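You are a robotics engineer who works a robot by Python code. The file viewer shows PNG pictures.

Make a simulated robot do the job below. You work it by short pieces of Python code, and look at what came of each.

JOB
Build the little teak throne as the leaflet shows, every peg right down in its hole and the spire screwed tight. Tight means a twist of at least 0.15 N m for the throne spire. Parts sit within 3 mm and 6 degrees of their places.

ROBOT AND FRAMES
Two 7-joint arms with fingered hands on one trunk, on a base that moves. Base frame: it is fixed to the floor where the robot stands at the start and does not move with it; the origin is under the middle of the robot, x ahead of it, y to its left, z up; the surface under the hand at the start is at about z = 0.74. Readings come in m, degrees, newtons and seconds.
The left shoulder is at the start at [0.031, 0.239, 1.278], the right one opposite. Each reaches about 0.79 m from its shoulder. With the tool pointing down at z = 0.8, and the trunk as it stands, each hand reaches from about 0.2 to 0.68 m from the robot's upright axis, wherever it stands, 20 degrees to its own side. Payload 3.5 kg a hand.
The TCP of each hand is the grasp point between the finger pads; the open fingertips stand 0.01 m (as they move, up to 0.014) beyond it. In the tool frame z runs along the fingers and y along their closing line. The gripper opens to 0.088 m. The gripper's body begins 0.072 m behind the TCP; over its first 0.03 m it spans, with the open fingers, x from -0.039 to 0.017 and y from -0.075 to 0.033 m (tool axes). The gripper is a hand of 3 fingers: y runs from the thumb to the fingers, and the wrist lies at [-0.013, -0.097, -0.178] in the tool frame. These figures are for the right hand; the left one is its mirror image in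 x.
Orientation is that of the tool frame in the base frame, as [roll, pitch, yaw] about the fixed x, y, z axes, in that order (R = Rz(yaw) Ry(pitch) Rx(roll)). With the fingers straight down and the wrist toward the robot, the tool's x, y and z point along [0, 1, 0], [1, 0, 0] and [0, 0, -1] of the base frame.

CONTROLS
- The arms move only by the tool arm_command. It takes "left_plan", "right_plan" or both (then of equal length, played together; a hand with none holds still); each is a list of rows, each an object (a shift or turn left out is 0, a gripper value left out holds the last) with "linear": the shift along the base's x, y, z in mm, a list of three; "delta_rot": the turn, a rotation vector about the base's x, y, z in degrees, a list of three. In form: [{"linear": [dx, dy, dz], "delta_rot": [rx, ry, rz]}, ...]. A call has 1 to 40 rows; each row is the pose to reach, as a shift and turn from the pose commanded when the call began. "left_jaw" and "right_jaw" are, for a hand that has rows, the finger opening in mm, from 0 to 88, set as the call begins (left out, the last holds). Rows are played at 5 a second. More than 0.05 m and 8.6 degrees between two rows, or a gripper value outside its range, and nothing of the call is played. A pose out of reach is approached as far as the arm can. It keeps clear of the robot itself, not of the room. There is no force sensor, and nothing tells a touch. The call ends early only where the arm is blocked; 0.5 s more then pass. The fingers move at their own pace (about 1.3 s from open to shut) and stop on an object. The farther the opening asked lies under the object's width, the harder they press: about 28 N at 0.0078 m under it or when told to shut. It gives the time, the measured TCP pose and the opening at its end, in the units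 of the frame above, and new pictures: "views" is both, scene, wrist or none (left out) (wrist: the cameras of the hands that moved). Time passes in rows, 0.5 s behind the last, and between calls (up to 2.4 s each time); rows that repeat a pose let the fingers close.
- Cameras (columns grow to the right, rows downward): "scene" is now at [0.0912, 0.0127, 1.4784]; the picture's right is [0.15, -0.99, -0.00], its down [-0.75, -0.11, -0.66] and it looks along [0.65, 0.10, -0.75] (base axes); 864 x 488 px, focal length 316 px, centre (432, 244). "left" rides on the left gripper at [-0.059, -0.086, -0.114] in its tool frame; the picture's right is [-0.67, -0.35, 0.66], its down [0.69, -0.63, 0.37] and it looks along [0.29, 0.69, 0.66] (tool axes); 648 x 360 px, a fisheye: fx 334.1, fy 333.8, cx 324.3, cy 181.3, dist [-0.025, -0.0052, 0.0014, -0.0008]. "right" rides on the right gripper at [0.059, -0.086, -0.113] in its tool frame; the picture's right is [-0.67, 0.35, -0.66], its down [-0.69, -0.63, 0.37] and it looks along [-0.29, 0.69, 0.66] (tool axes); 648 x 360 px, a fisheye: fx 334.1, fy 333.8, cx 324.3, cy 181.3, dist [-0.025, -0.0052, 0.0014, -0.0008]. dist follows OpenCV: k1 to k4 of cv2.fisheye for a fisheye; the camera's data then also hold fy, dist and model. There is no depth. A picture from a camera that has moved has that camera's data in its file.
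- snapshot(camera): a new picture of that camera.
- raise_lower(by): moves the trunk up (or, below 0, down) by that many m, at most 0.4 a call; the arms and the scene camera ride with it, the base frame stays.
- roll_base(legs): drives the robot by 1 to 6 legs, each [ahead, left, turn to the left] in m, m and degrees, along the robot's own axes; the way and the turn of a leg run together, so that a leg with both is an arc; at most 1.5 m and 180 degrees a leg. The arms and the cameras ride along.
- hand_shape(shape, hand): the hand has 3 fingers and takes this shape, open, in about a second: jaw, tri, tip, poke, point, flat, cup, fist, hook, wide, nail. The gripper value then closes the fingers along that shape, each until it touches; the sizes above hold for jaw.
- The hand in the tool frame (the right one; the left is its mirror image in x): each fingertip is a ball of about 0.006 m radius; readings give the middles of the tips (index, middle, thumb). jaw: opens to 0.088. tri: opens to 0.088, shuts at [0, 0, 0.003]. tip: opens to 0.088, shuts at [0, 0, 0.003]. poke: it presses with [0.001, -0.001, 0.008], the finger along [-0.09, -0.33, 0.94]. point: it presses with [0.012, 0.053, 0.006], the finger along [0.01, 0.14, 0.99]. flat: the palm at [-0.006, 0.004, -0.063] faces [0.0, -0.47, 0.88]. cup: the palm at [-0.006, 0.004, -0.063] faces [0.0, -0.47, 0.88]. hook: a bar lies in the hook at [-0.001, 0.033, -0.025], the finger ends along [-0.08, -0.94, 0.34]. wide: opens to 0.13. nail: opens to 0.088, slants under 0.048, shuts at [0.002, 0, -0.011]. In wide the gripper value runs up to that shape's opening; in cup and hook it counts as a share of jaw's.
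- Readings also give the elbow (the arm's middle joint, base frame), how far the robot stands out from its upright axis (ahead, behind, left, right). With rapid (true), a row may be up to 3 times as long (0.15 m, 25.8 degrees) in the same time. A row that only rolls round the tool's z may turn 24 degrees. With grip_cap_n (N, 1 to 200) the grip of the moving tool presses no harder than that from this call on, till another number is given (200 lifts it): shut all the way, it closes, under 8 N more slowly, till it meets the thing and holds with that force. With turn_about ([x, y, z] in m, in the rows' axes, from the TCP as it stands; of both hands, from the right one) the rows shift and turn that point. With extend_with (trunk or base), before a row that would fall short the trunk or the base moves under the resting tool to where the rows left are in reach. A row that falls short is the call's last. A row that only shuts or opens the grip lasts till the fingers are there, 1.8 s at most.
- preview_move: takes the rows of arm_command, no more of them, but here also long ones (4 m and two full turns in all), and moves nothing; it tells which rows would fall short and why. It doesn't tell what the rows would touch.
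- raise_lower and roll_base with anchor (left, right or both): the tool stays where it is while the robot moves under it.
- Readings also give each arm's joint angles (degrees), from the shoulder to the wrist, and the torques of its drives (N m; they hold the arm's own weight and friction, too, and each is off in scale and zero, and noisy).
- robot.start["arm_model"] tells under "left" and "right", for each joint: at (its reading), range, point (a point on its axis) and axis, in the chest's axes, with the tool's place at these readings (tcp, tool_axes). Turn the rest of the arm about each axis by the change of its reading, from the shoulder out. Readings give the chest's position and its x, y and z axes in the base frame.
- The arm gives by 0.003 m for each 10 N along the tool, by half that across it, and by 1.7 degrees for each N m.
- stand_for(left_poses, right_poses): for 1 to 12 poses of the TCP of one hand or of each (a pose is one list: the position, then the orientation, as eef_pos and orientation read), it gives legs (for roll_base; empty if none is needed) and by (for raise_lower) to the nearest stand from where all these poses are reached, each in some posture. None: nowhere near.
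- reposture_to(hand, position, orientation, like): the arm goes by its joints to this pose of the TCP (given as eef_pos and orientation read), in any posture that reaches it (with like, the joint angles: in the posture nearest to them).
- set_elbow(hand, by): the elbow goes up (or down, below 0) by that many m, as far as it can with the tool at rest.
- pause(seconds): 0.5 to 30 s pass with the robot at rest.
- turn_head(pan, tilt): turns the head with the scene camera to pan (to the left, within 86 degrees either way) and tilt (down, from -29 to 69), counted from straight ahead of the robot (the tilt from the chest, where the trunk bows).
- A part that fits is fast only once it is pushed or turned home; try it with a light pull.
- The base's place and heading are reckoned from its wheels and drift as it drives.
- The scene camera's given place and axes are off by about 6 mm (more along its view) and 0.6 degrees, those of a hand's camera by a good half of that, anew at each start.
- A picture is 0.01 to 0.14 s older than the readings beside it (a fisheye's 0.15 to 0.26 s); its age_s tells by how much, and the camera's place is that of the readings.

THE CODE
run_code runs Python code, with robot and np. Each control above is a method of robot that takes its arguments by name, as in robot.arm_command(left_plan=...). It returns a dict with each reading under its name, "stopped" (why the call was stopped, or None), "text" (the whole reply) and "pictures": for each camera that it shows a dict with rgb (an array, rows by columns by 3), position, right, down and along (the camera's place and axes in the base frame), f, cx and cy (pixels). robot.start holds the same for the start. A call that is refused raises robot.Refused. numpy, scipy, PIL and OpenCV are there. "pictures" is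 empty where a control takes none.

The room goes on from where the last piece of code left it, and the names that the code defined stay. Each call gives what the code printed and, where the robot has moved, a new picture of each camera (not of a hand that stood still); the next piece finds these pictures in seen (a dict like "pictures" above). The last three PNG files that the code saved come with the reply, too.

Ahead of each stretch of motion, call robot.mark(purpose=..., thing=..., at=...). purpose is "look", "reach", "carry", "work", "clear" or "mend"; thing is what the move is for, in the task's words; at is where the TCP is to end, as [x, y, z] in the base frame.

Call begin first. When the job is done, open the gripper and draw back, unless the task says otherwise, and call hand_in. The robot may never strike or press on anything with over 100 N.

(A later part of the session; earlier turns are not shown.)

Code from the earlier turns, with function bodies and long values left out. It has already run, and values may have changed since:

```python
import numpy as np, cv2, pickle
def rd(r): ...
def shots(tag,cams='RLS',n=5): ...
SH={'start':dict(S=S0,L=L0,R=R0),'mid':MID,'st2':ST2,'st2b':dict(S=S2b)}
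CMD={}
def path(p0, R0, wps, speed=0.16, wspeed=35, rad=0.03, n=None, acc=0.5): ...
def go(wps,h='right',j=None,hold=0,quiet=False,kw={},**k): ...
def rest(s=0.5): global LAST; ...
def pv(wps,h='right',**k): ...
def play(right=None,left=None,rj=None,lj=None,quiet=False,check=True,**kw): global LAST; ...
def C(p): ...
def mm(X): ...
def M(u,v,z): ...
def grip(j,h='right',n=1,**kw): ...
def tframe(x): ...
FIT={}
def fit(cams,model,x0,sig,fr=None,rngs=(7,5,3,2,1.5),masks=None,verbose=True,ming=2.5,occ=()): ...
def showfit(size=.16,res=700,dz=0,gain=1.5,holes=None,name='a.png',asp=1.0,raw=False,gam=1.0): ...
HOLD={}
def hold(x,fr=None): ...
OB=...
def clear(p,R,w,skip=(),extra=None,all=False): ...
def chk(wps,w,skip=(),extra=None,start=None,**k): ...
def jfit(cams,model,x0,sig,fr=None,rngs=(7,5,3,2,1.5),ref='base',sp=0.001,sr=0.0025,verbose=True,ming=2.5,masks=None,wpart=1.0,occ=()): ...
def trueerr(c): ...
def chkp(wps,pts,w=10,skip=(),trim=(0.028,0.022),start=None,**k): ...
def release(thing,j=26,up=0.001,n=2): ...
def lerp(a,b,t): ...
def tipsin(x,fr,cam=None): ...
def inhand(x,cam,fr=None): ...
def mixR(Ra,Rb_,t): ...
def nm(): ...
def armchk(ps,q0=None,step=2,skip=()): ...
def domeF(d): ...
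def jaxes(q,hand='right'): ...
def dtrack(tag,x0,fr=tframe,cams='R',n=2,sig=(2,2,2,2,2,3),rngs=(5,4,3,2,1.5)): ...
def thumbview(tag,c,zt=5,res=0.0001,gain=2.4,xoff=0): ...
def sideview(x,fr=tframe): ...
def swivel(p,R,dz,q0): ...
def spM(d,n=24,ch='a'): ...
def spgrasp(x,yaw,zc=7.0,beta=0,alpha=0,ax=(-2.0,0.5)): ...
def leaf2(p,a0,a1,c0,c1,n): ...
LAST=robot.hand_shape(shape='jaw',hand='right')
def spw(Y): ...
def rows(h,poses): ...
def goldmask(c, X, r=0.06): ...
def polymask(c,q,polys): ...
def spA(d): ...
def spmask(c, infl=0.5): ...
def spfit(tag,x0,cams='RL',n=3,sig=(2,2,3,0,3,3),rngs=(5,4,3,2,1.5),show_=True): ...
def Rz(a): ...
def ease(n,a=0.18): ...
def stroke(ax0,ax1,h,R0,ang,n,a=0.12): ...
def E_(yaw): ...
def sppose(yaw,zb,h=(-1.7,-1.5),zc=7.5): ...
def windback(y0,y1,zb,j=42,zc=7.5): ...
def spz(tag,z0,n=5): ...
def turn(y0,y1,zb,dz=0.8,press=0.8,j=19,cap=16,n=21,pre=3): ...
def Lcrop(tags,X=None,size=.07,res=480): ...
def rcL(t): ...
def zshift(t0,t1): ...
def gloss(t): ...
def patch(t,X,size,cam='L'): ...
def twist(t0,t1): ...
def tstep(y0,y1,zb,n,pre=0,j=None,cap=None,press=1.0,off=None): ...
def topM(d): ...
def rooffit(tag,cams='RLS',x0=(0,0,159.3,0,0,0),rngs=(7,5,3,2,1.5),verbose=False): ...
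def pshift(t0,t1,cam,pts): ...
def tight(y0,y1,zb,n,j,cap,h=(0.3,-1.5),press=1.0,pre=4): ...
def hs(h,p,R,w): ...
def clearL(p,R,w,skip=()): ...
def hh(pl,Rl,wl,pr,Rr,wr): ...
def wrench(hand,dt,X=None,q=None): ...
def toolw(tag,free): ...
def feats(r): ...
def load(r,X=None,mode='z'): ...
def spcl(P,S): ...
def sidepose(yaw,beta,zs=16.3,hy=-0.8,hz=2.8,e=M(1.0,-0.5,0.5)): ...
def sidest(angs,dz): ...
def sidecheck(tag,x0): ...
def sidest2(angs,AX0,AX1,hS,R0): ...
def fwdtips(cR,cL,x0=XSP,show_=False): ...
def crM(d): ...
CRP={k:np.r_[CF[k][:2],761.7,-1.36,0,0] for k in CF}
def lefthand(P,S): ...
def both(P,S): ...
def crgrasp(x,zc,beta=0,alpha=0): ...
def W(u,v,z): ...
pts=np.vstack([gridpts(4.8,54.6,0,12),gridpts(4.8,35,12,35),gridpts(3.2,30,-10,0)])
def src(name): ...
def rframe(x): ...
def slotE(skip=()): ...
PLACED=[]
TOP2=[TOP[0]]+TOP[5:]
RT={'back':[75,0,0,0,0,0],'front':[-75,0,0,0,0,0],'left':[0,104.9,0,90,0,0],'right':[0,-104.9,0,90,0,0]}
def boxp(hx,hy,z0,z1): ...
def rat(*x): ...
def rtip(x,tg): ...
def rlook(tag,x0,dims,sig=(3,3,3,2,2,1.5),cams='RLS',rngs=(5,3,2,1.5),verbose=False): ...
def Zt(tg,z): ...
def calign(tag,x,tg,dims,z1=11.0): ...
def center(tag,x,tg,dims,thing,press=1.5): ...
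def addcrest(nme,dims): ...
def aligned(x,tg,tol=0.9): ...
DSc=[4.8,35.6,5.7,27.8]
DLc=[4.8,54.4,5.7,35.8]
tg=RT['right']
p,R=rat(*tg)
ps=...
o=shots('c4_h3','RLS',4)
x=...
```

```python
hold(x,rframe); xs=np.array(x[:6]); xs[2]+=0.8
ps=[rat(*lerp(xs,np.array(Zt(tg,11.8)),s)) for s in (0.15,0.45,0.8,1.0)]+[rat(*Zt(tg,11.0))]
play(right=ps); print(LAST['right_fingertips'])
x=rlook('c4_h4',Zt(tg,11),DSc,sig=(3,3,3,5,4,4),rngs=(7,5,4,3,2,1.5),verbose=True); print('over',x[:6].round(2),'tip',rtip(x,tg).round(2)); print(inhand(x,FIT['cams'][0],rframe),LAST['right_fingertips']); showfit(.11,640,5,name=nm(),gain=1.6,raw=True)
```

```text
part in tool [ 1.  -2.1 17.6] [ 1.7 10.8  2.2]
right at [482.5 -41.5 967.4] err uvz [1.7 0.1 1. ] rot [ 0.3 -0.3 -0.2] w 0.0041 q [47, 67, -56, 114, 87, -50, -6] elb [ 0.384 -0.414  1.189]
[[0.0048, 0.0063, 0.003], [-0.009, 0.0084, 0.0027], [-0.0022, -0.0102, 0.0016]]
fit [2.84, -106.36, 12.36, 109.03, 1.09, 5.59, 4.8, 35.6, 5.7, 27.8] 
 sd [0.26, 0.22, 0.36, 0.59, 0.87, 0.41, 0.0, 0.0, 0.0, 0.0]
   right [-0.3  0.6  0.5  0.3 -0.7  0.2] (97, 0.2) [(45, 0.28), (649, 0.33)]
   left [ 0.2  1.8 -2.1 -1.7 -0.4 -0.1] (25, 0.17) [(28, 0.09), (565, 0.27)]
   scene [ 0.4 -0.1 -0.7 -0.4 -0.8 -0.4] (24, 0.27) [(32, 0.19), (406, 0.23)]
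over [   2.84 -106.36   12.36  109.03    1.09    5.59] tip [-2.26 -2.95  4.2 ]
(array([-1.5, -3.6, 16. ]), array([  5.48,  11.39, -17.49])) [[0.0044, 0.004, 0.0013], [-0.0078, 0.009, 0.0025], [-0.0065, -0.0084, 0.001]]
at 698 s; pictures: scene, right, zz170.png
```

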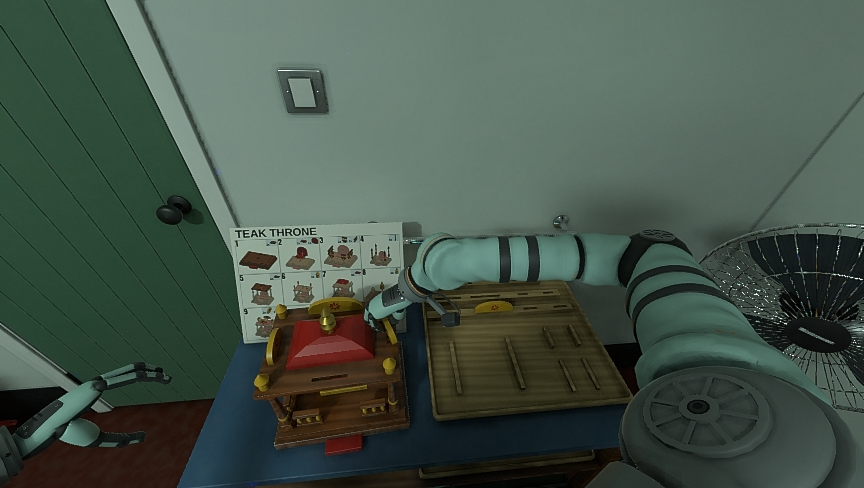

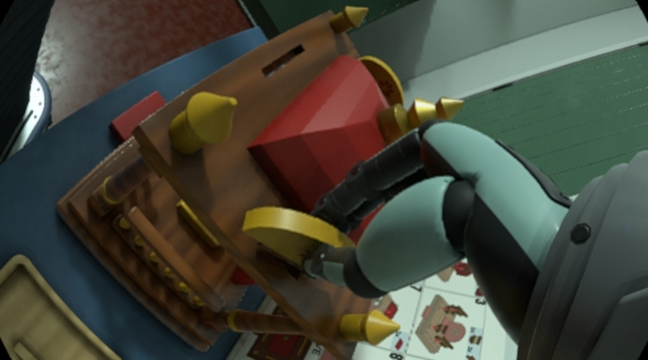

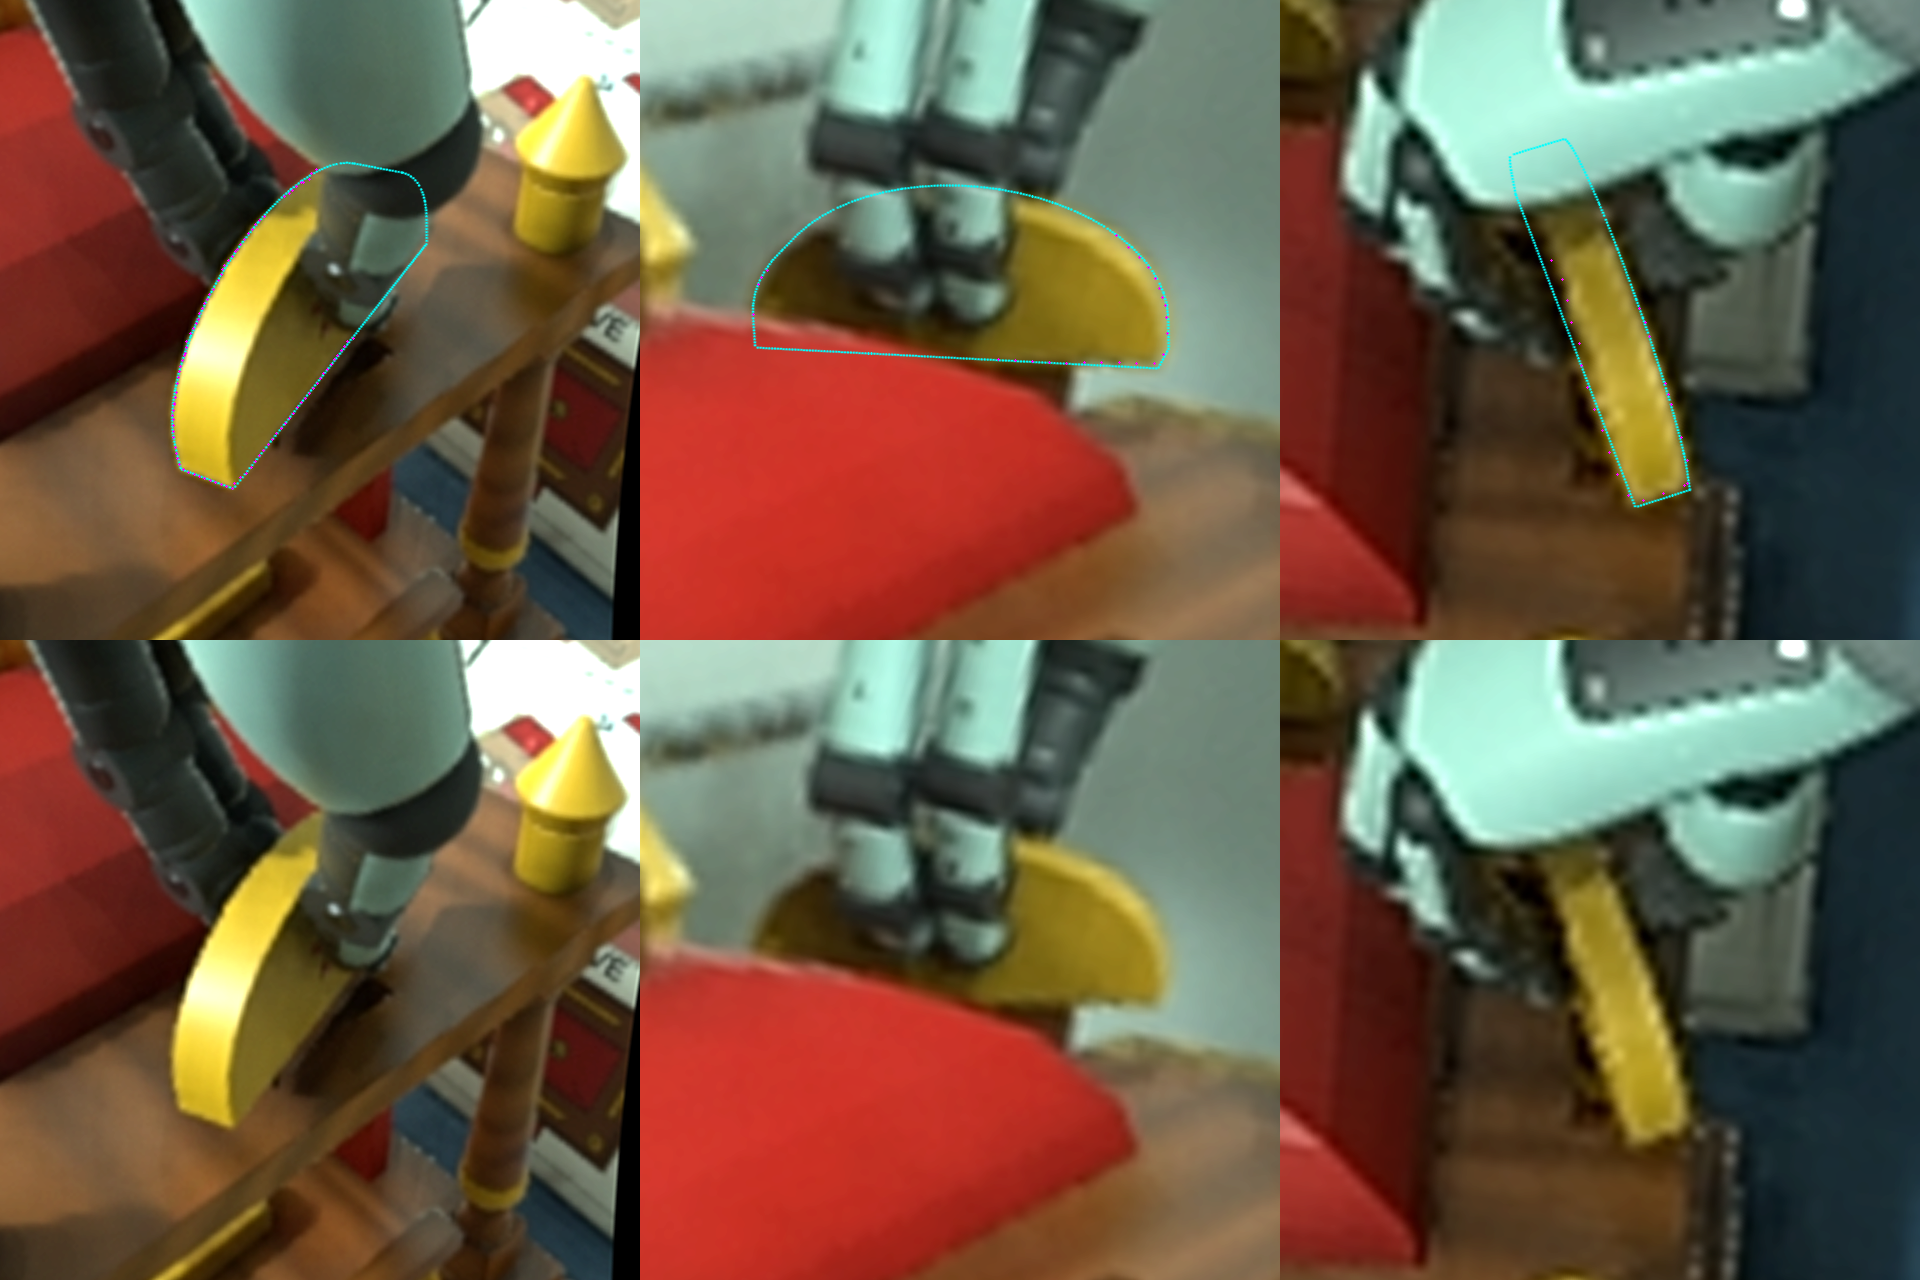

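```python
robot.mark(purpose="mend",thing="short crest",at=CMD['right'][0].tolist())
play(right=[CMD['right']]*2,rj=0,check=False,quiet=True,grip_cap_n=10)
def tp(): print(LAST['time'],(np.array(LAST['right_fingertips'])*1000).round(1).tolist(),LAST['right_gripper_width'])
tp()
for i in range(3): rest(); tp()
```

```text
698.6 [[5.2, 6.7, 3.6], [-9.4, 6.1, 2.3], [0.5, -11.6, 2.6]] 0.0056
699.1 [[5.2, 6.7, 3.6], [-9.4, 7.4, 1.4], [0.5, -11.6, 2.6]] 0.0068
699.6 [[5.2, 6.7, 3.6], [-9.4, 7.4, 1.4], [-0.2, -10.6, 2.9]] 0.0055
700.1 [[5.2, 6.7, 3.6], [-9.0, 6.7, 2.7], [0.1, -11.2, 1.8]] 0.0053
at 700 s; pictures: scene
```

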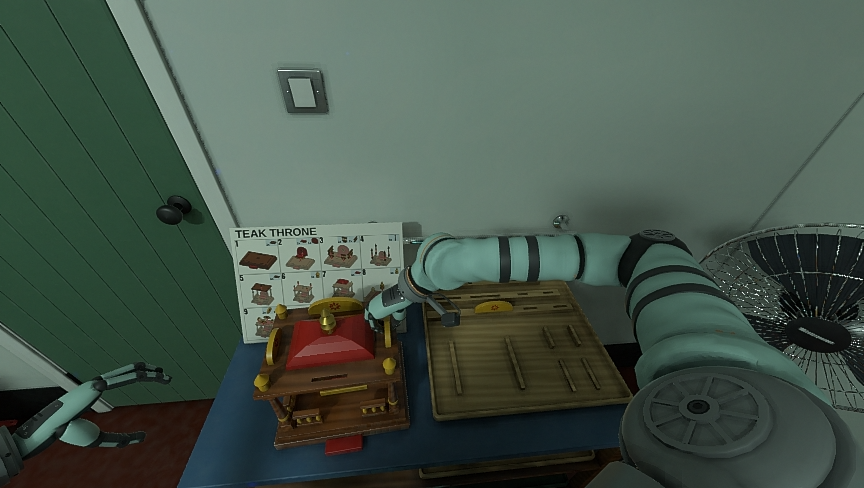

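```python
o=shots('c4_h5','RLS',4)
x=jfit([C(o[c]) for c in 'RLS'],crM,np.r_[Zt(tg,11),DSc],[3,3,3,5,4,4,0,0,0,0],fr=rframe,ref='top',sp=0.0015,sr=0.003,rngs=(7,5,4,3,2,1.5)); print(inhand(x,FIT['cams'][0],rframe)); print(rtip(x,tg))
x=rlook('c4_h6',x[:6],DSc,sig=(3,3,3,5,4,4),rngs=(5,4,3,2,1.5),verbose=True); print(inhand(x,FIT['cams'][0],rframe)); print(rtip(x,tg)); tp(); showfit(.11,640,5,name=nm(),gain=1.6,raw=True)
```

```text
fit [0.46, -105.06, 10.71, 88.53, -1.49, -1.68, 4.8, 35.6, 5.7, 27.8] 
 sd [0.15, 0.16, 0.21, 0.24, 0.37, 0.41, 0.0, 0.0, 0.0, 0.0]
   right [-0.3  0.8  0.5  0.7 -0.9 -0.1] (120, 0.18) [(37, 0.22), (638, 0.31)]
   left [ 0.2  1.8 -2.1 -1.8 -0.2 -0.4] (21, 0.22) [(28, 0.1), (565, 0.26)]
   scene [ 0.6 -0.2 -0.9 -0.5 -0.7  0. ] (30, 0.27) [(28, 0.17), (407, 0.24)]
(array([ 1.2, -2.3, 17.1]), array([0.13, 9.43, 3.62]))
[ 0.07847733 -0.67428357  2.51318238]
fit [0.22, -105.06, 10.59, 89.41, -0.31, -0.1, 4.8, 35.6, 5.7, 27.8] 
 sd [0.16, 0.17, 0.22, 0.25, 0.37, 0.43, 0.0, 0.0, 0.0, 0.0]
   right [-0.4  0.7  0.5  0.4 -0.6 -0.1] (119, 0.18) [(37, 0.2), (630, 0.31)]
   left [ 0.3  1.7 -2.  -1.8 -0.5 -0. ] (19, 0.23) [(28, 0.11), (568, 0.27)]
   scene [ 0.6 -0.2 -0.9 -0.5 -0.7 -0.1] (28, 0.12) [(28, 0.17), (407, 0.25)]
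(array([ 1.4, -2.2, 17.2]), array([ 1.59, 10.68,  2.57]))
[-0.1479099  -0.26026526  2.38665286]
700.6 [[5.2, 6.7, 3.6], [-9.0, 6.7, 2.7], [0.1, -11.2, 1.8]] 0.0053
at 701 s; pictures: scene, zz171.png
```

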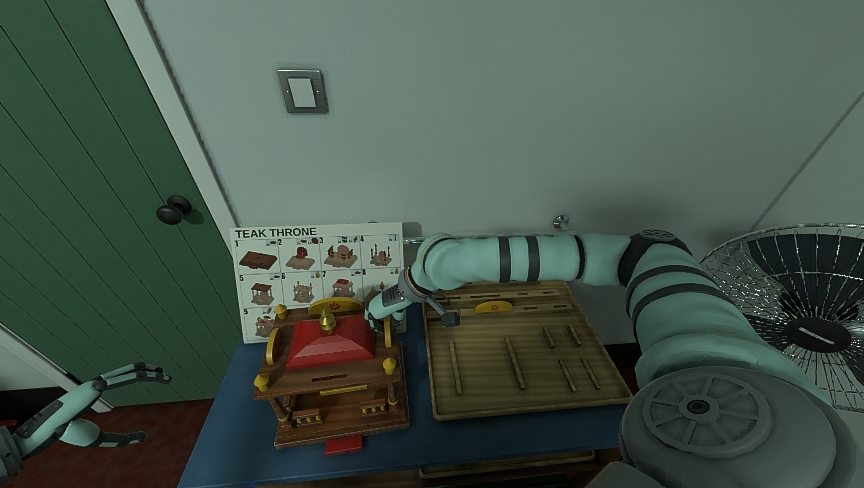

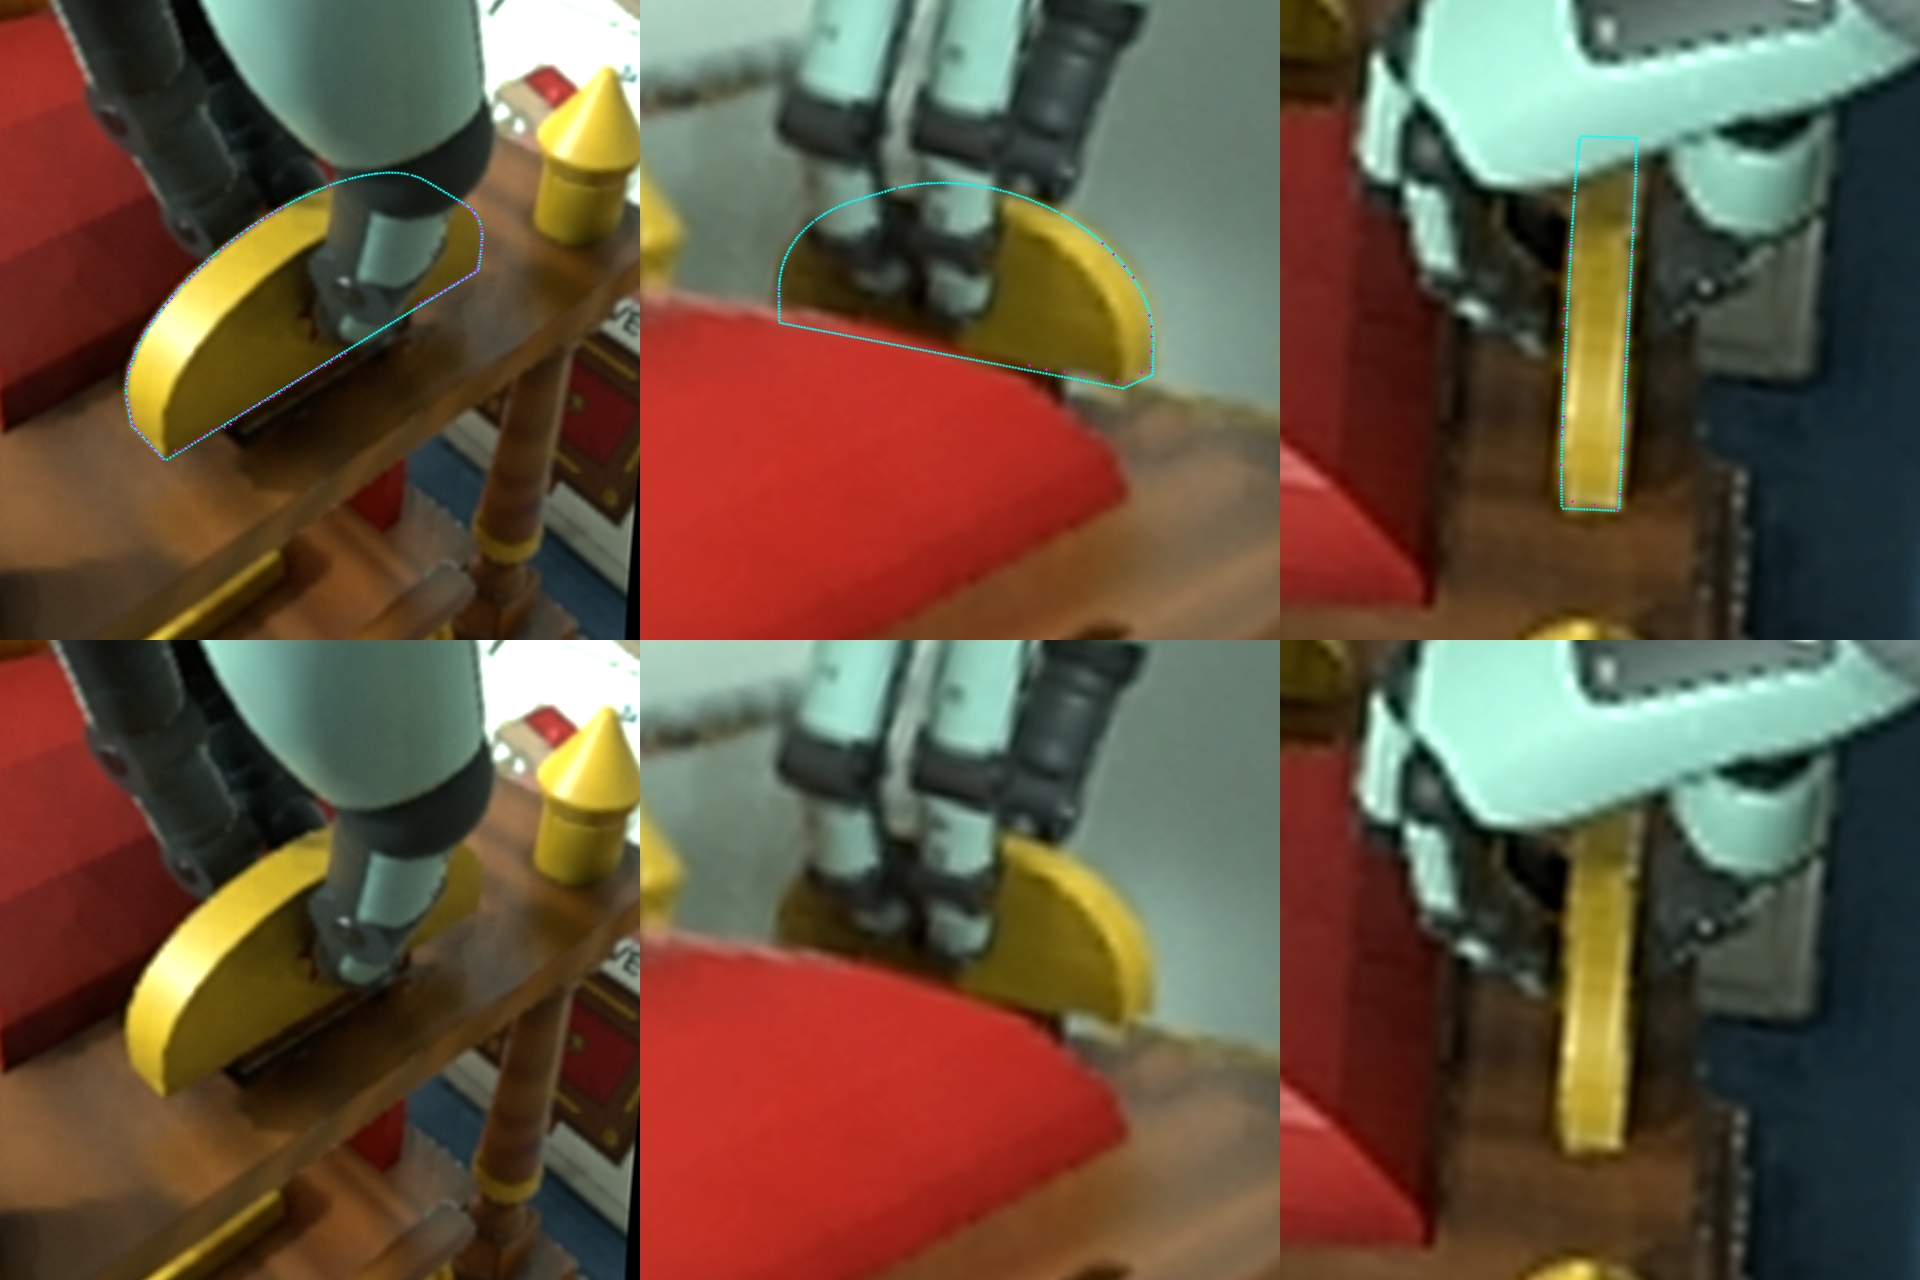

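```python
robot.mark(purpose="carry",thing="short crest",at=rat(*tg)[0].tolist())
ok,x=center('c4',x,tg,DSc,'short crest',press=1.8); print(ok); tp()
showfit(.11,640,10,name=nm(),gain=1.6,raw=True)
```

```text
part in tool [ 0.9 -2.2 18. ] [ 1.6 10.5  2.8]
enter [  -0.24 -105.54    4.44   90.43    0.35    0.91] tip [-0.77  0.29 -3.76] F [ 0.   -0.33  0.01  0.01]
right at [481.8 -41.9 956.8] err uvz [ 1.2 -0.4  2.9] rot [-0.2 -0.1  0. ] w 0.0053 q [46, 66, -57, 112, 88, -50, -9] elb [ 0.383 -0.416  1.182]
down [   0.18 -105.29    0.58   90.15   -0.89   -0.03] F [-0.23 -0.31  3.59 -0.03]
True
703.9 [[5.2, 6.7, 3.6], [-9.0, 6.7, 2.7], [-0.1, -10.4, 1.7]] 0.0053
at 704 s; pictures: scene, right, zz172.png
```

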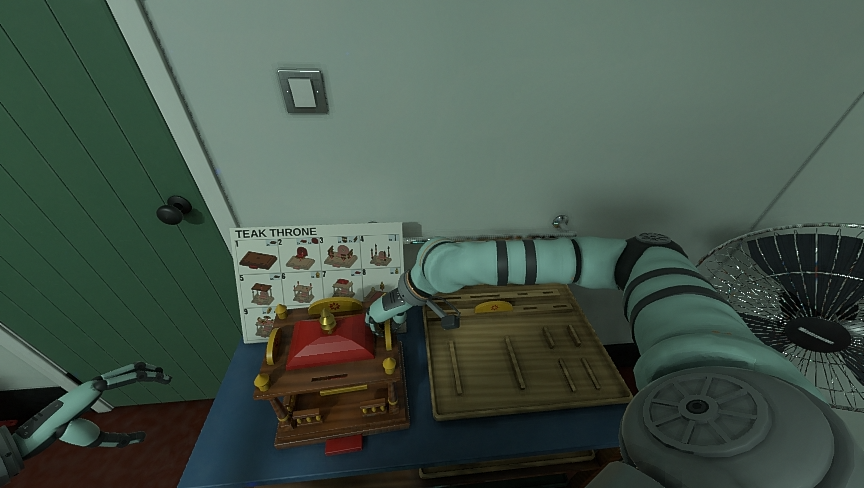

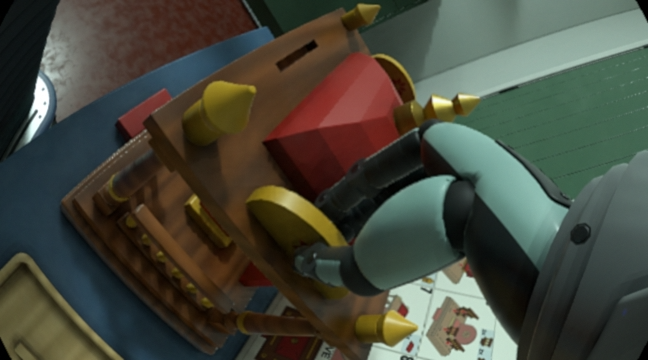

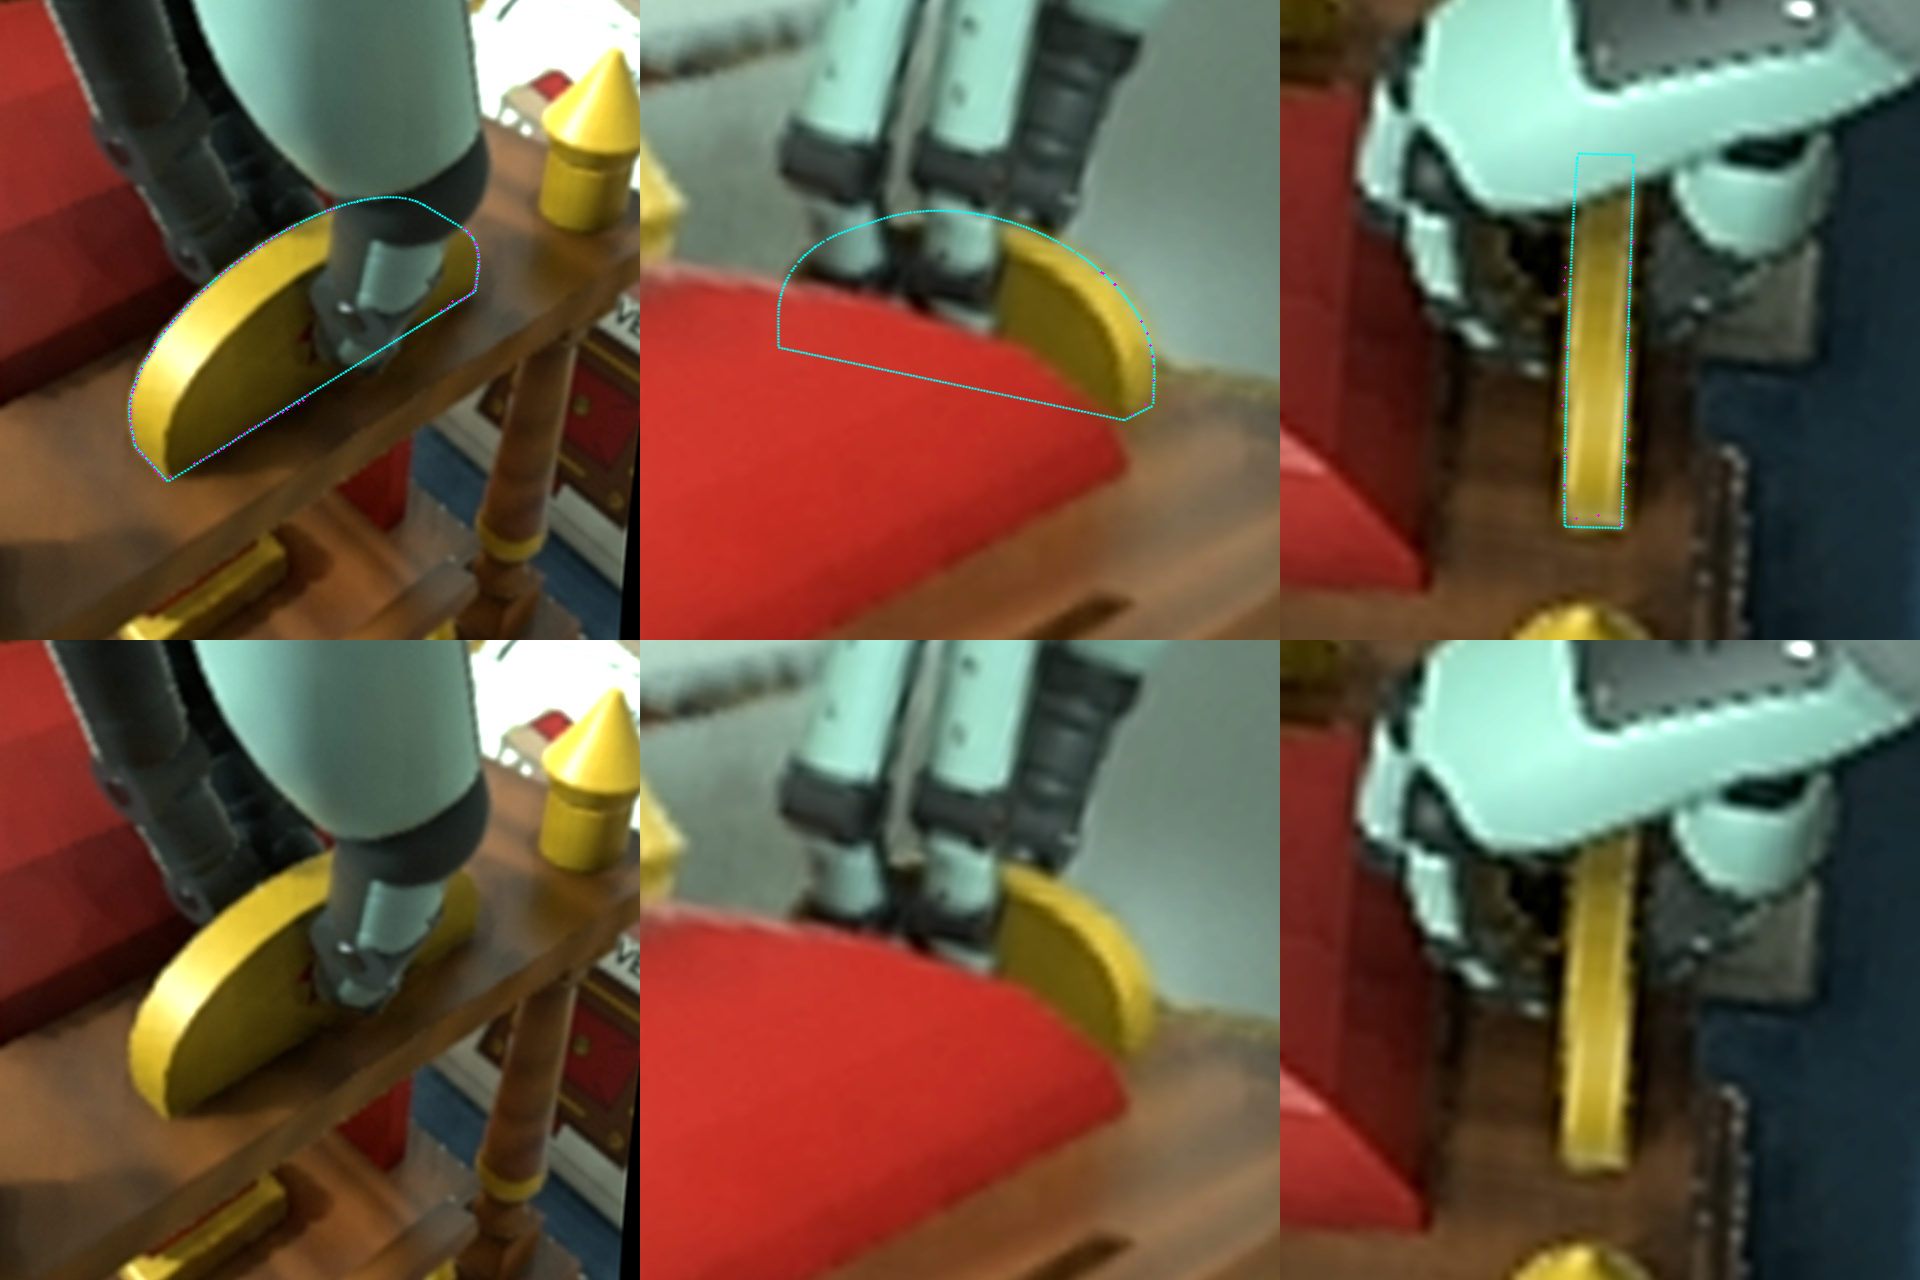

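```python
PLACED.append('right'); c0,R0=CMD['right']; HS=dict(HOLD); print(robot.start['arm_model']['right']['range'])
for b,a in ((0,0),(-10,0),(-18,0),(10,0),(0,6),(0,-6),(-10,-5)):
    pg,Rg=crgrasp(CRP[2],19,b,a); pA=pg+[0,0,0.04]
    p_,R_=tframe(CRP[2]); HOLD['p']=Rg.T@(p_-pg); HOLD['R']=Rg.T@R_; p,R=rat(*RT['front']); print(b,a,'at slot',[clear(p,R,w,extra=both,all=True,skip=('roof',))[:2] for w in (18,)])
    wps=[(c0+[0,0,0.045],R0),(M(540,-150,1010),mixR(R0,Rg,0.35)),(pA+[0,0,0.04],Rg),(pA,Rg),(pg,Rg),(pg+[0,0,0.04],Rg),(M(470,-180,1020),mixR(Rg,R,0.5)),(p+[0,0,0.07],R),(p,R)]
    armchk(path(c0,R0,wps,speed=0.22,rad=0.04,n=60))
HOLD.update(HS)
```

```text
[[-66.0, 170.0], [-23.0, 147.0], [-147.0, 147.0], [2.0, 144.0], [-164.0, 164.0], [-164.0, 164.0], [-172.0, 172.0]]
0 0 at slot [[('dome', np.float64(4.8)), ('spireB', np.float64(20.2))]]
arm (114, 'finFR', [404.8, 60.1, 959.8]) end q [61, 31, -71, 114, 80, -135, 158] elbow [ 407.8 -225.3 1134.3] wrist [ 308.3   44.2 1137.6]
-10 0 at slot [[('dome', np.float64(3.6)), ('spireB', np.float64(19.8))]]
arm (121, 'finFR', [404.8, 60.6, 959.7]) end q [68, 27, -76, 107, 93, -144, 163] elbow [ 411.3 -191.3 1156.7] wrist [ 307.3   75.8 1136.9]
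-18 0 at slot [[('dome', np.float64(2.5)), ('spireB', np.float64(19.5))]]
arm (127, 'finFR', [404.7, 61.0, 959.5]) end q [73, 23, -80, 101, 103, -149, 165] elbow [ 409.4 -164.6 1172.5] wrist [ 306.5  100.6 1132.5]
10 0 at slot [[('dome', np.float64(3.5)), ('spireB', np.float64(19.5))]]
arm (108, 'finFR', [404.8, 59.6, 959.9]) end q [53, 34, -66, 119, 66, -126, 152] elbow [ 395.4 -259.9 1107. ] wrist [ 309.4   13.  1132.8]
0 6 at slot [[('dome', np.float64(1.8)), ('spireB', np.float64(17.2))]]
arm (126, 'finFR', [405.1, 60.1, 959.8]) end q [66, 34, -74, 112, 84, -125, 154] elbow [ 419.3 -227.1 1161.2] wrist [ 327.7   44.9 1146.8]
0 -6 at slot [[('dome', np.float64(7.4)), ('spireB', np.float64(23.5))]]
arm (114, 'finFR', [404.5, 60.1, 959.8]) end q [64, 30, -77, 115, 78, -139, 165] elbow [ 410.1 -216.9 1141.8] wrist [ 290.    43.6 1126.5]
-10 -5 at slot [[('dome', np.float64(6.1)), ('spireB', np.float64(22.6))]]
arm (131, 'finFR', [480.6, -41.5, 956.5]) end q [78, 27, -88, 108, 92, -135, 167] elbow [ 420.3 -172.7 1201.3] wrist [ 292.    73.7 1128. ]
at 704 s; pictures: none, as the robot has not moved
```

```python
BA=(6,-3)
pg,Rg=crgrasp(CRP[2],19,*BA); pA=pg+[0,0,0.042]
wps=[(c0+[0,0,0.04],R0),(c0+M(10,-50,65),mixR(R0,Rg,0.08)),(M(580,-230,980),mixR(R0,Rg,0.55)),(pA+[0,0,0.04],Rg),(pA,Rg)]
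chk(wps,19,extra=both,skip=('roof',),rad=0.035,start=(c0+[0,0,0.02],R0)); pv(wps+[(pg,Rg)],speed=0.2,rad=0.035); armchk(path(c0,R0,wps+[(pg,Rg)],speed=0.2,rad=0.035))
addcrest('right',DSc); TOP2[-1]=(TOP2[-1][0]+[0,0,0.0005],'g')
ps=path(c0,R0,wps,speed=0.2,rad=0.035,n=50); print([(round(mm(p)[2]),round(clear(p,R,19,skip=[k for k in OB if k!='Cright'])[0],1)) for p,R in ps[:16]])
```

```text
min clear 20.7 dome at [480.6 -41.5 974.9]
20 every row is in reach
arm (132, 'crest2', [659.5, -333.3, 783.8]) end q [23, 60, -44, 64, 47, -29, 62] elbow [ 322.4 -442.4 1105.5] wrist [ 552.8 -361.5  954. ]
[(956, np.float64(3.4)), (960, np.float64(3.4)), (966, np.float64(3.4)), (975, np.float64(5.7)), (983, np.float64(9.1)), (992, np.float64(16.9)), (1002, np.float64(26.2)), (1008, np.float64(33.8)), (1012, np.float64(41.0)), (1014, np.float64(48.1)), (1014, np.float64(54.2)), (1013, np.float64(59.5)), (1011, np.float64(63.9)), (1009, np.float64(68.5)), (1007, np.float64(73.2)), (1005, np.float64(78.4))]
at 704 s; pictures: scene
```

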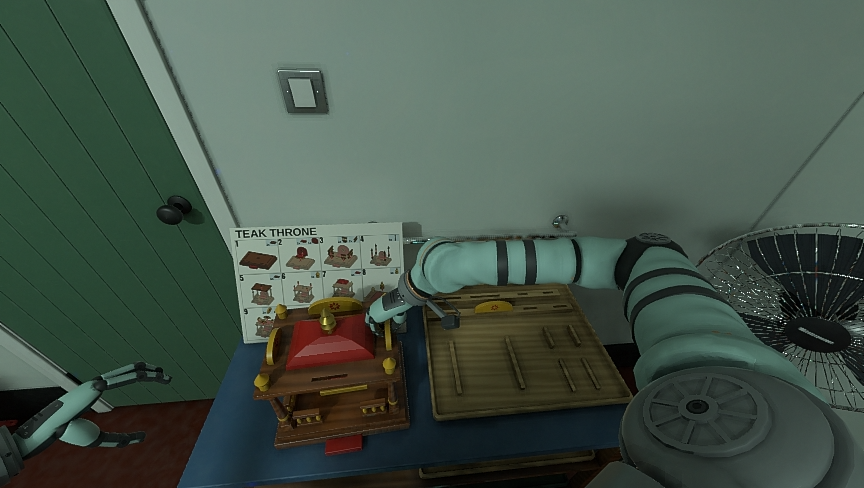

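```python
release('short crest',j=20,up=0.0018,n=3)
robot.mark(purpose="reach",thing="long crest",at=pg.tolist())
go(wps,speed=0.2,rad=0.035,acc=0.3); rest()
o=shots('c2_pre','RLS',4); cR=C(o['R']); e=trueerr(cR)
xc=fit([cR],crM,np.r_[CRP[2],DLc],[3,3,1,1,0.01,1,0,0,0,0],fr=tframe,rngs=(7,5,3,2,1.5),ming=2); showfit(.15,700,15,name=nm(),gain=1.6)
xr=rooffit('c2_pre','LS')
sv=TOP2.pop()
xb=jfit([C(o[c]) for c in 'LS'],crM,np.r_[RT['right'],DSc],[2,2,2,2,2,2,0,0,0,0],fr=rframe,ref='top',sp=0.0015,sr=0.003,rngs=(5,3,2,1.5)); showfit(.12,640,10,name=nm(),gain=1.6,raw=True); TOP2.append(sv)
```

```text
right at [ 659.4 -333.5  827.2] err uvz [-0.1 -0.2  1.4] rot [-0.6  0.2 -0.1] w 0.0191 q [22, 67, -43, 74, 50, -35, 67] elb [ 0.322 -0.466  1.134]
true tcp - cmd [ 0.2 -1.3  1.7] [-0.41  0.3  -0.18]
fit [658.97, -334.64, 762.75, -1.43, -0.0, -0.52, 4.8, 54.4, 5.7, 35.8] 
 sd [0.16, 0.12, 0.31, 0.08, 0.01, 0.21, 0.0, 0.0, 0.0, 0.0] [(172, 0.06)]
c2_pre roof [  1.43  -1.42 158.97  -0.78  -0.16   0.  ] sd [0.35 0.34 0.36 0.09 0.11 0.11]
fit [0.03, -105.27, 0.5, 90.4, 0.63, 0.49, 4.8, 35.6, 5.7, 27.8] 
 sd [0.64, 0.38, 0.58, 0.59, 0.96, 1.02, 0.0, 0.0, 0.0, 0.0]
   left [ 0.1  1.9 -2.2 -1.7  0.  -0.7] (13, 0.07) [(28, 0.08), (565, 0.27)]
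   scene [ 0.3  0.  -0.9 -0.5 -0.2  0.3] (39, 0.11) [(28, 0.18), (469, 0.23)]
at 710 s; pictures: scene, right, zz173.png, zz174.png
```

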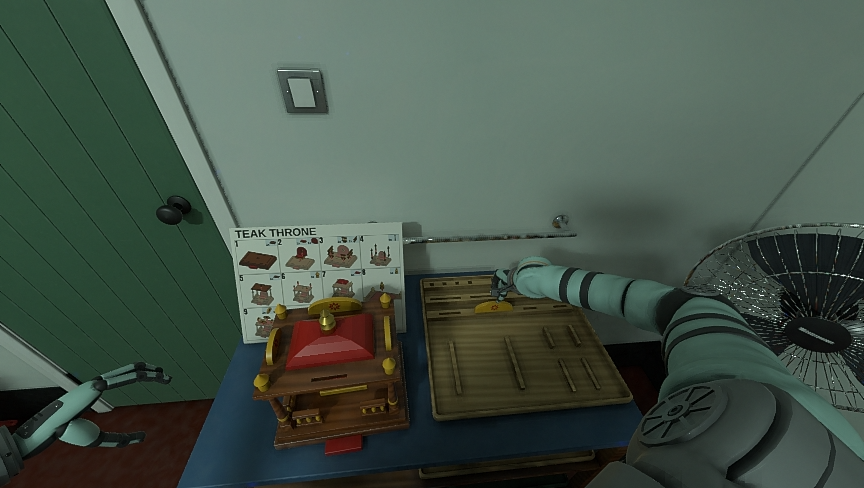

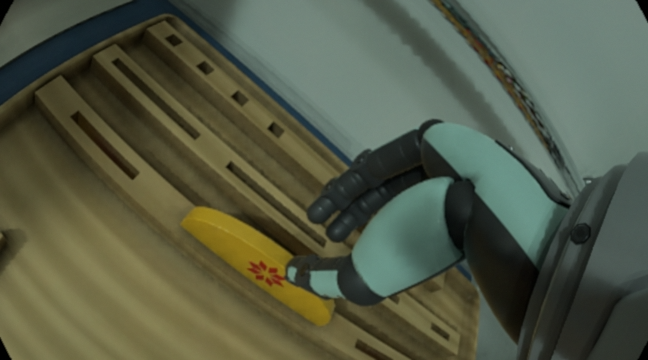

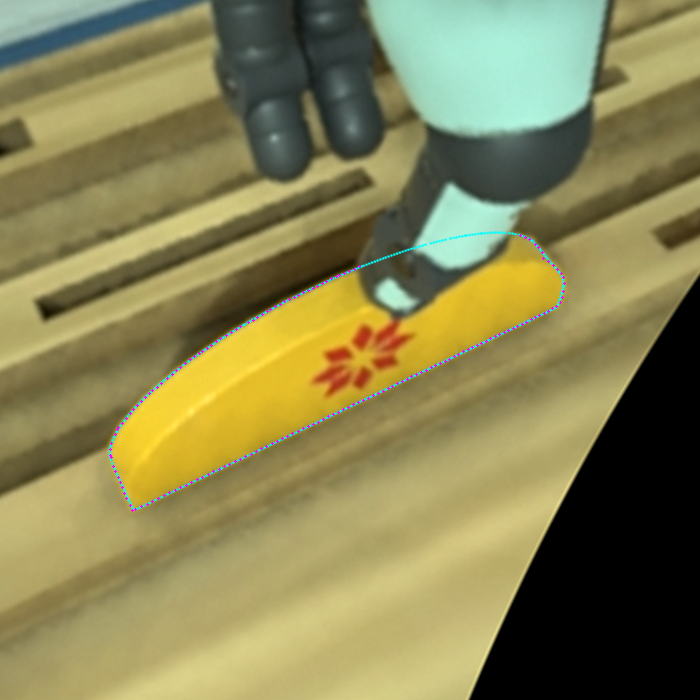

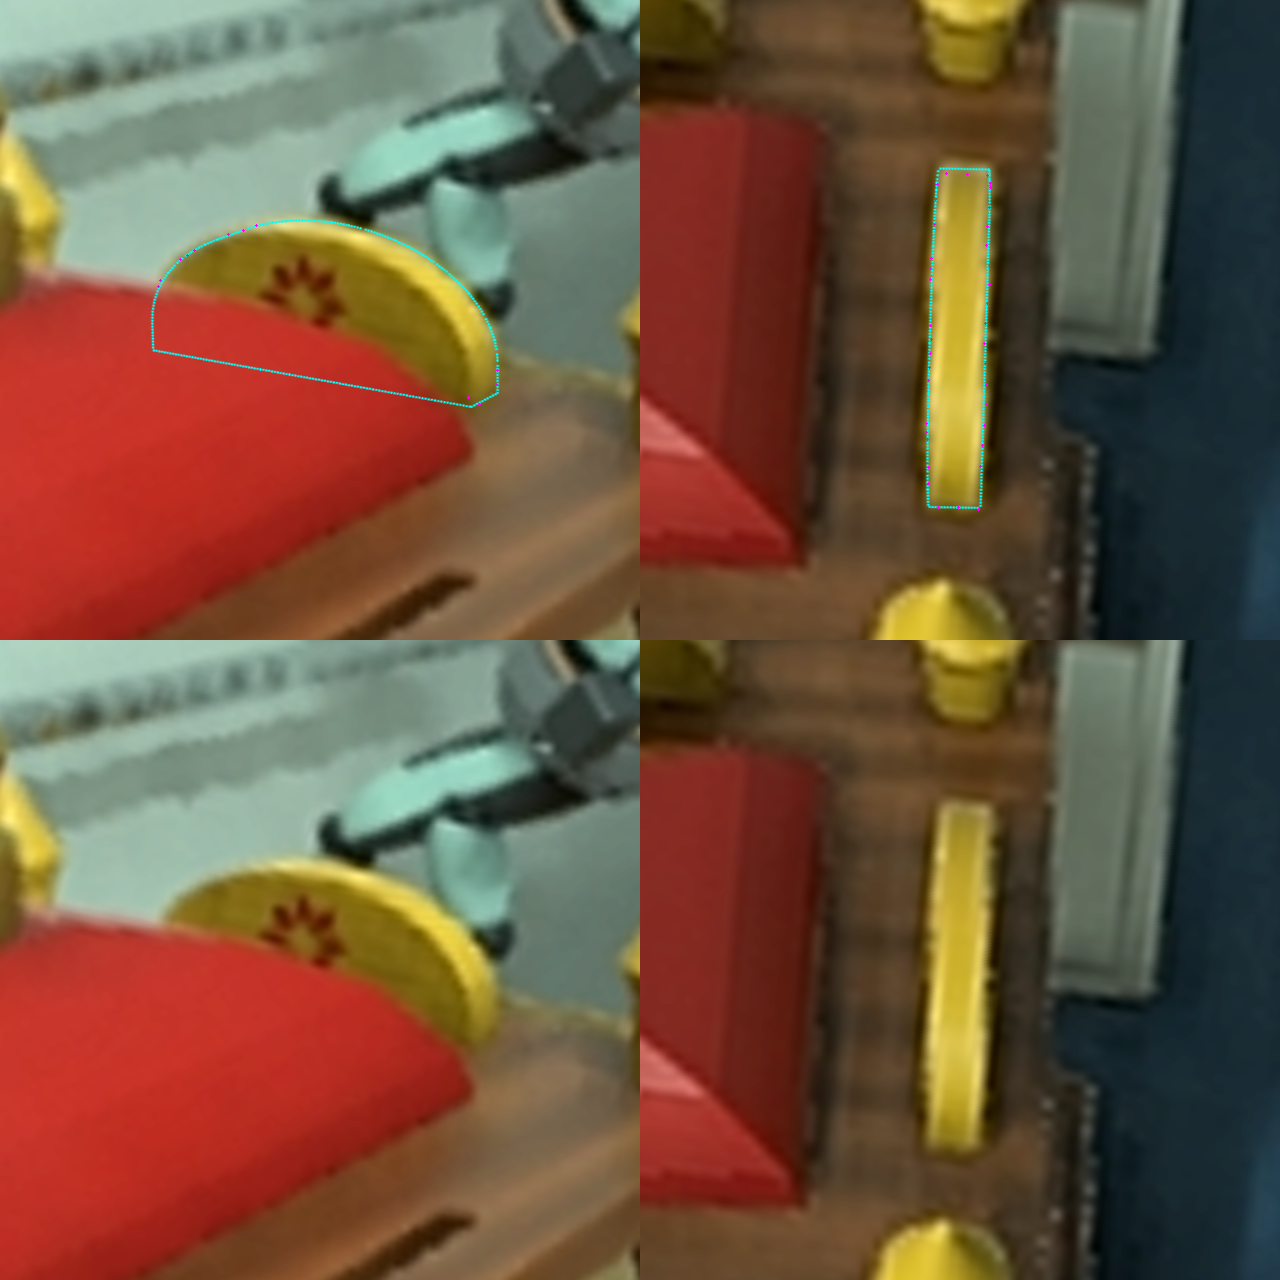

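```python
def rooffit2(tag,cams='RLS',x0=(1,-1,159.3,-0.8,0,0),sp=0.005,sr=0.012,verbose=False,rngs=(5,3,2,1.5)):
    cs=[C(SH[tag][c]) for c in cams if c in SH[tag]]
    x=jfit(cs,topM,np.r_[x0,0],[3,3,0.3,2,.1,.1,0],ref='low',sp=sp,sr=sr,rngs=rngs,verbose=verbose); print(tag,cams,'roof',x[:6].round(2),'sd',FIT['sd'][:6].round(2)); return x
for t,c in (('s_pre','LS'),('c1_pre','LS'),('c4_h','RLS'),('c4_h2','RLS'),('c4_d','RLS'),('c2_pre','LS')): rooffit2(t,c,verbose=(t in('c4_d','s_pre')))
```

```text
fit [0.46, -0.73, 159.25, -0.07, 0.0, 0.01, 0.0] 
 sd [0.36, 0.34, 0.24, 0.1, 0.09, 0.09, 0.0]
   left [-0.1  1.8 -1.  -0.2 -1.5  0.1] (555, 0.22) [(134, 0.11), (229, 0.17)]
   scene [ 0.8 -1.7 -1.2 -1.6  1.8  0.9] (518, 0.24) [(74, 0.21), (61, 0.22)]
s_pre LS roof [  0.46  -0.73 159.25  -0.07   0.     0.01] sd [0.36 0.34 0.24 0.1  0.09 0.09]
c1_pre LS roof [  0.78  -1.11 159.34  -0.51  -0.04   0.  ] sd [0.36 0.35 0.24 0.1  0.09 0.09]
c4_h RLS roof [  0.89  -1.3  159.26  -0.45  -0.06  -0.01] sd [0.29 0.29 0.21 0.08 0.08 0.08]
c4_h2 RLS roof [  1.04  -1.33 159.28  -0.43  -0.07  -0.03] sd [0.28 0.25 0.2  0.06 0.08 0.08]
fit [0.75, -1.0, 159.37, -0.44, -0.06, -0.01, 0.0] 
 sd [0.27, 0.25, 0.2, 0.08, 0.08, 0.08, 0.0]
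   right [-1.8  1.8  0.   8.7  2.4 -0.2] (646, 0.41) [(62, 0.15), (134, 0.42)]
   left [ 3.   1.6 -3.8 -3.9 -7.7 -4.2] (491, 0.32) [(127, 0.1), (239, 0.18)]
   scene [ 3.5 -1.7 -1.1 -0.4 -6.6 -6.1] (398, 0.27) [(71, 0.22), (60, 0.19)]
c4_d RLS roof [  0.75  -1.   159.37  -0.44  -0.06  -0.01] sd [0.27 0.25 0.2  0.08 0.08 0.08]
c2_pre LS roof [  1.07  -1.35 159.29  -0.42  -0.04  -0.01] sd [0.38 0.35 0.24 0.1  0.09 0.09]
at 710 s; pictures: none, as the robot has not moved
```

```python
pg,Rg=crgrasp(xc,19,*BA); pg=pg-e*0.8
robot.mark(purpose="reach",thing="long crest",at=pg.tolist())
go([(pg,Rg)],j=26,speed=0.09); grip(0,grip_cap_n=12); rest()
o=shots('c2g','R',3); cR=C(o['R']); trueerr(cR); tp()
x1=fit([cR],crM,np.r_[xc[:6],DLc],[2,2,1,2,2,2,0,0,0,0],fr=tframe,rngs=(5,3,2,1.5),ming=2); showfit(.14,700,15,name=nm(),gain=1.6)
print(inhand(x1,cR,tframe)); tipsin(x1,tframe,cR)
hold(x1,tframe); OB.pop('crest2',None)
tg=RT['front']; c0,R0=CMD['right']; ph,Rh=rat(*Zt(tg,20))
wps=[(c0+[0,0,0.035],R0),(M(625,-305,890),R0),(M(470,-170,1020),mixR(R0,Rh,0.6)),(ph+M(-8,-45,55),Rh),(ph+[0,0,0.022],Rh),(ph,Rh)]
chk(wps,8,extra=both,skip=('roof','rack1'),rad=0.04); chkp(wps,pts,8,rad=0.04,skip=('rack1',)); pv(wps+[rat(*tg)],speed=0.18,rad=0.04); armchk(path(c0,R0,wps,speed=0.18,rad=0.04)); print(mm(ph))
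```

```text
right at [ 658.9 -333.5  785.3] err uvz [ 0.3 -0.4  1.8] rot [-0.5  0.2 -0. ] w 0.0244 q [22, 61, -44, 65, 47, -30, 64] elb [ 0.326 -0.445  1.11 ]
right at [ 659.2 -333.4  785.2] err uvz [ 0.5 -0.3  1.7] rot [-0.5  0.2 -0. ] w 0.0035 q [23, 60, -44, 65, 47, -30, 64] elb [ 0.325 -0.444  1.107]
true tcp - cmd [ 0.4 -0.2  0.3] [-0.41  0.25 -0.05]
712.8 [[5.5, 7.2, 3.9], [-8.9, 8.0, 3.5], [0.1, -10.1, 3.1]] 0.0031
fit [657.75, -334.04, 762.06, -1.08, 0.14, -1.43, 4.8, 54.4, 5.7, 35.8] 
 sd [0.36, 0.1, 0.58, 0.52, 0.87, 0.34, 0.0, 0.0, 0.0, 0.0] [(180, 0.1)]
(array([-2.9, -2.3, 21.5]), array([ 1.35, -5.43, -0.63]))
tips in part frame [[9.2, 6.6, 18.5], [9.8, -7.8, 17.6], [-8.2, 1.3, 18.4]]
part in tool [-3.2 -2.  21.1] [ 1.6 -5.8 -0.6]
min clear 20.1 dome at [406.2  60.3 979.2]
hand (np.float64(27.8), 'tray', array([ 658.7, -333.1,  784.2])) part (np.float64(22.1), 'finFR', array([ 429.4,  -65.2, 1028.1]))
21 every row is in reach
arm (121, 'finFR', [406.2, 60.3, 979.2]) end q [58, 32, -67, 118, 76, -136, 159] elbow [ 406.6 -240.2 1125.7] wrist [ 305.3   27.4 1152.1]
[406.2  60.3 979.2]
at 713 s; pictures: scene, right, zz175.png
```

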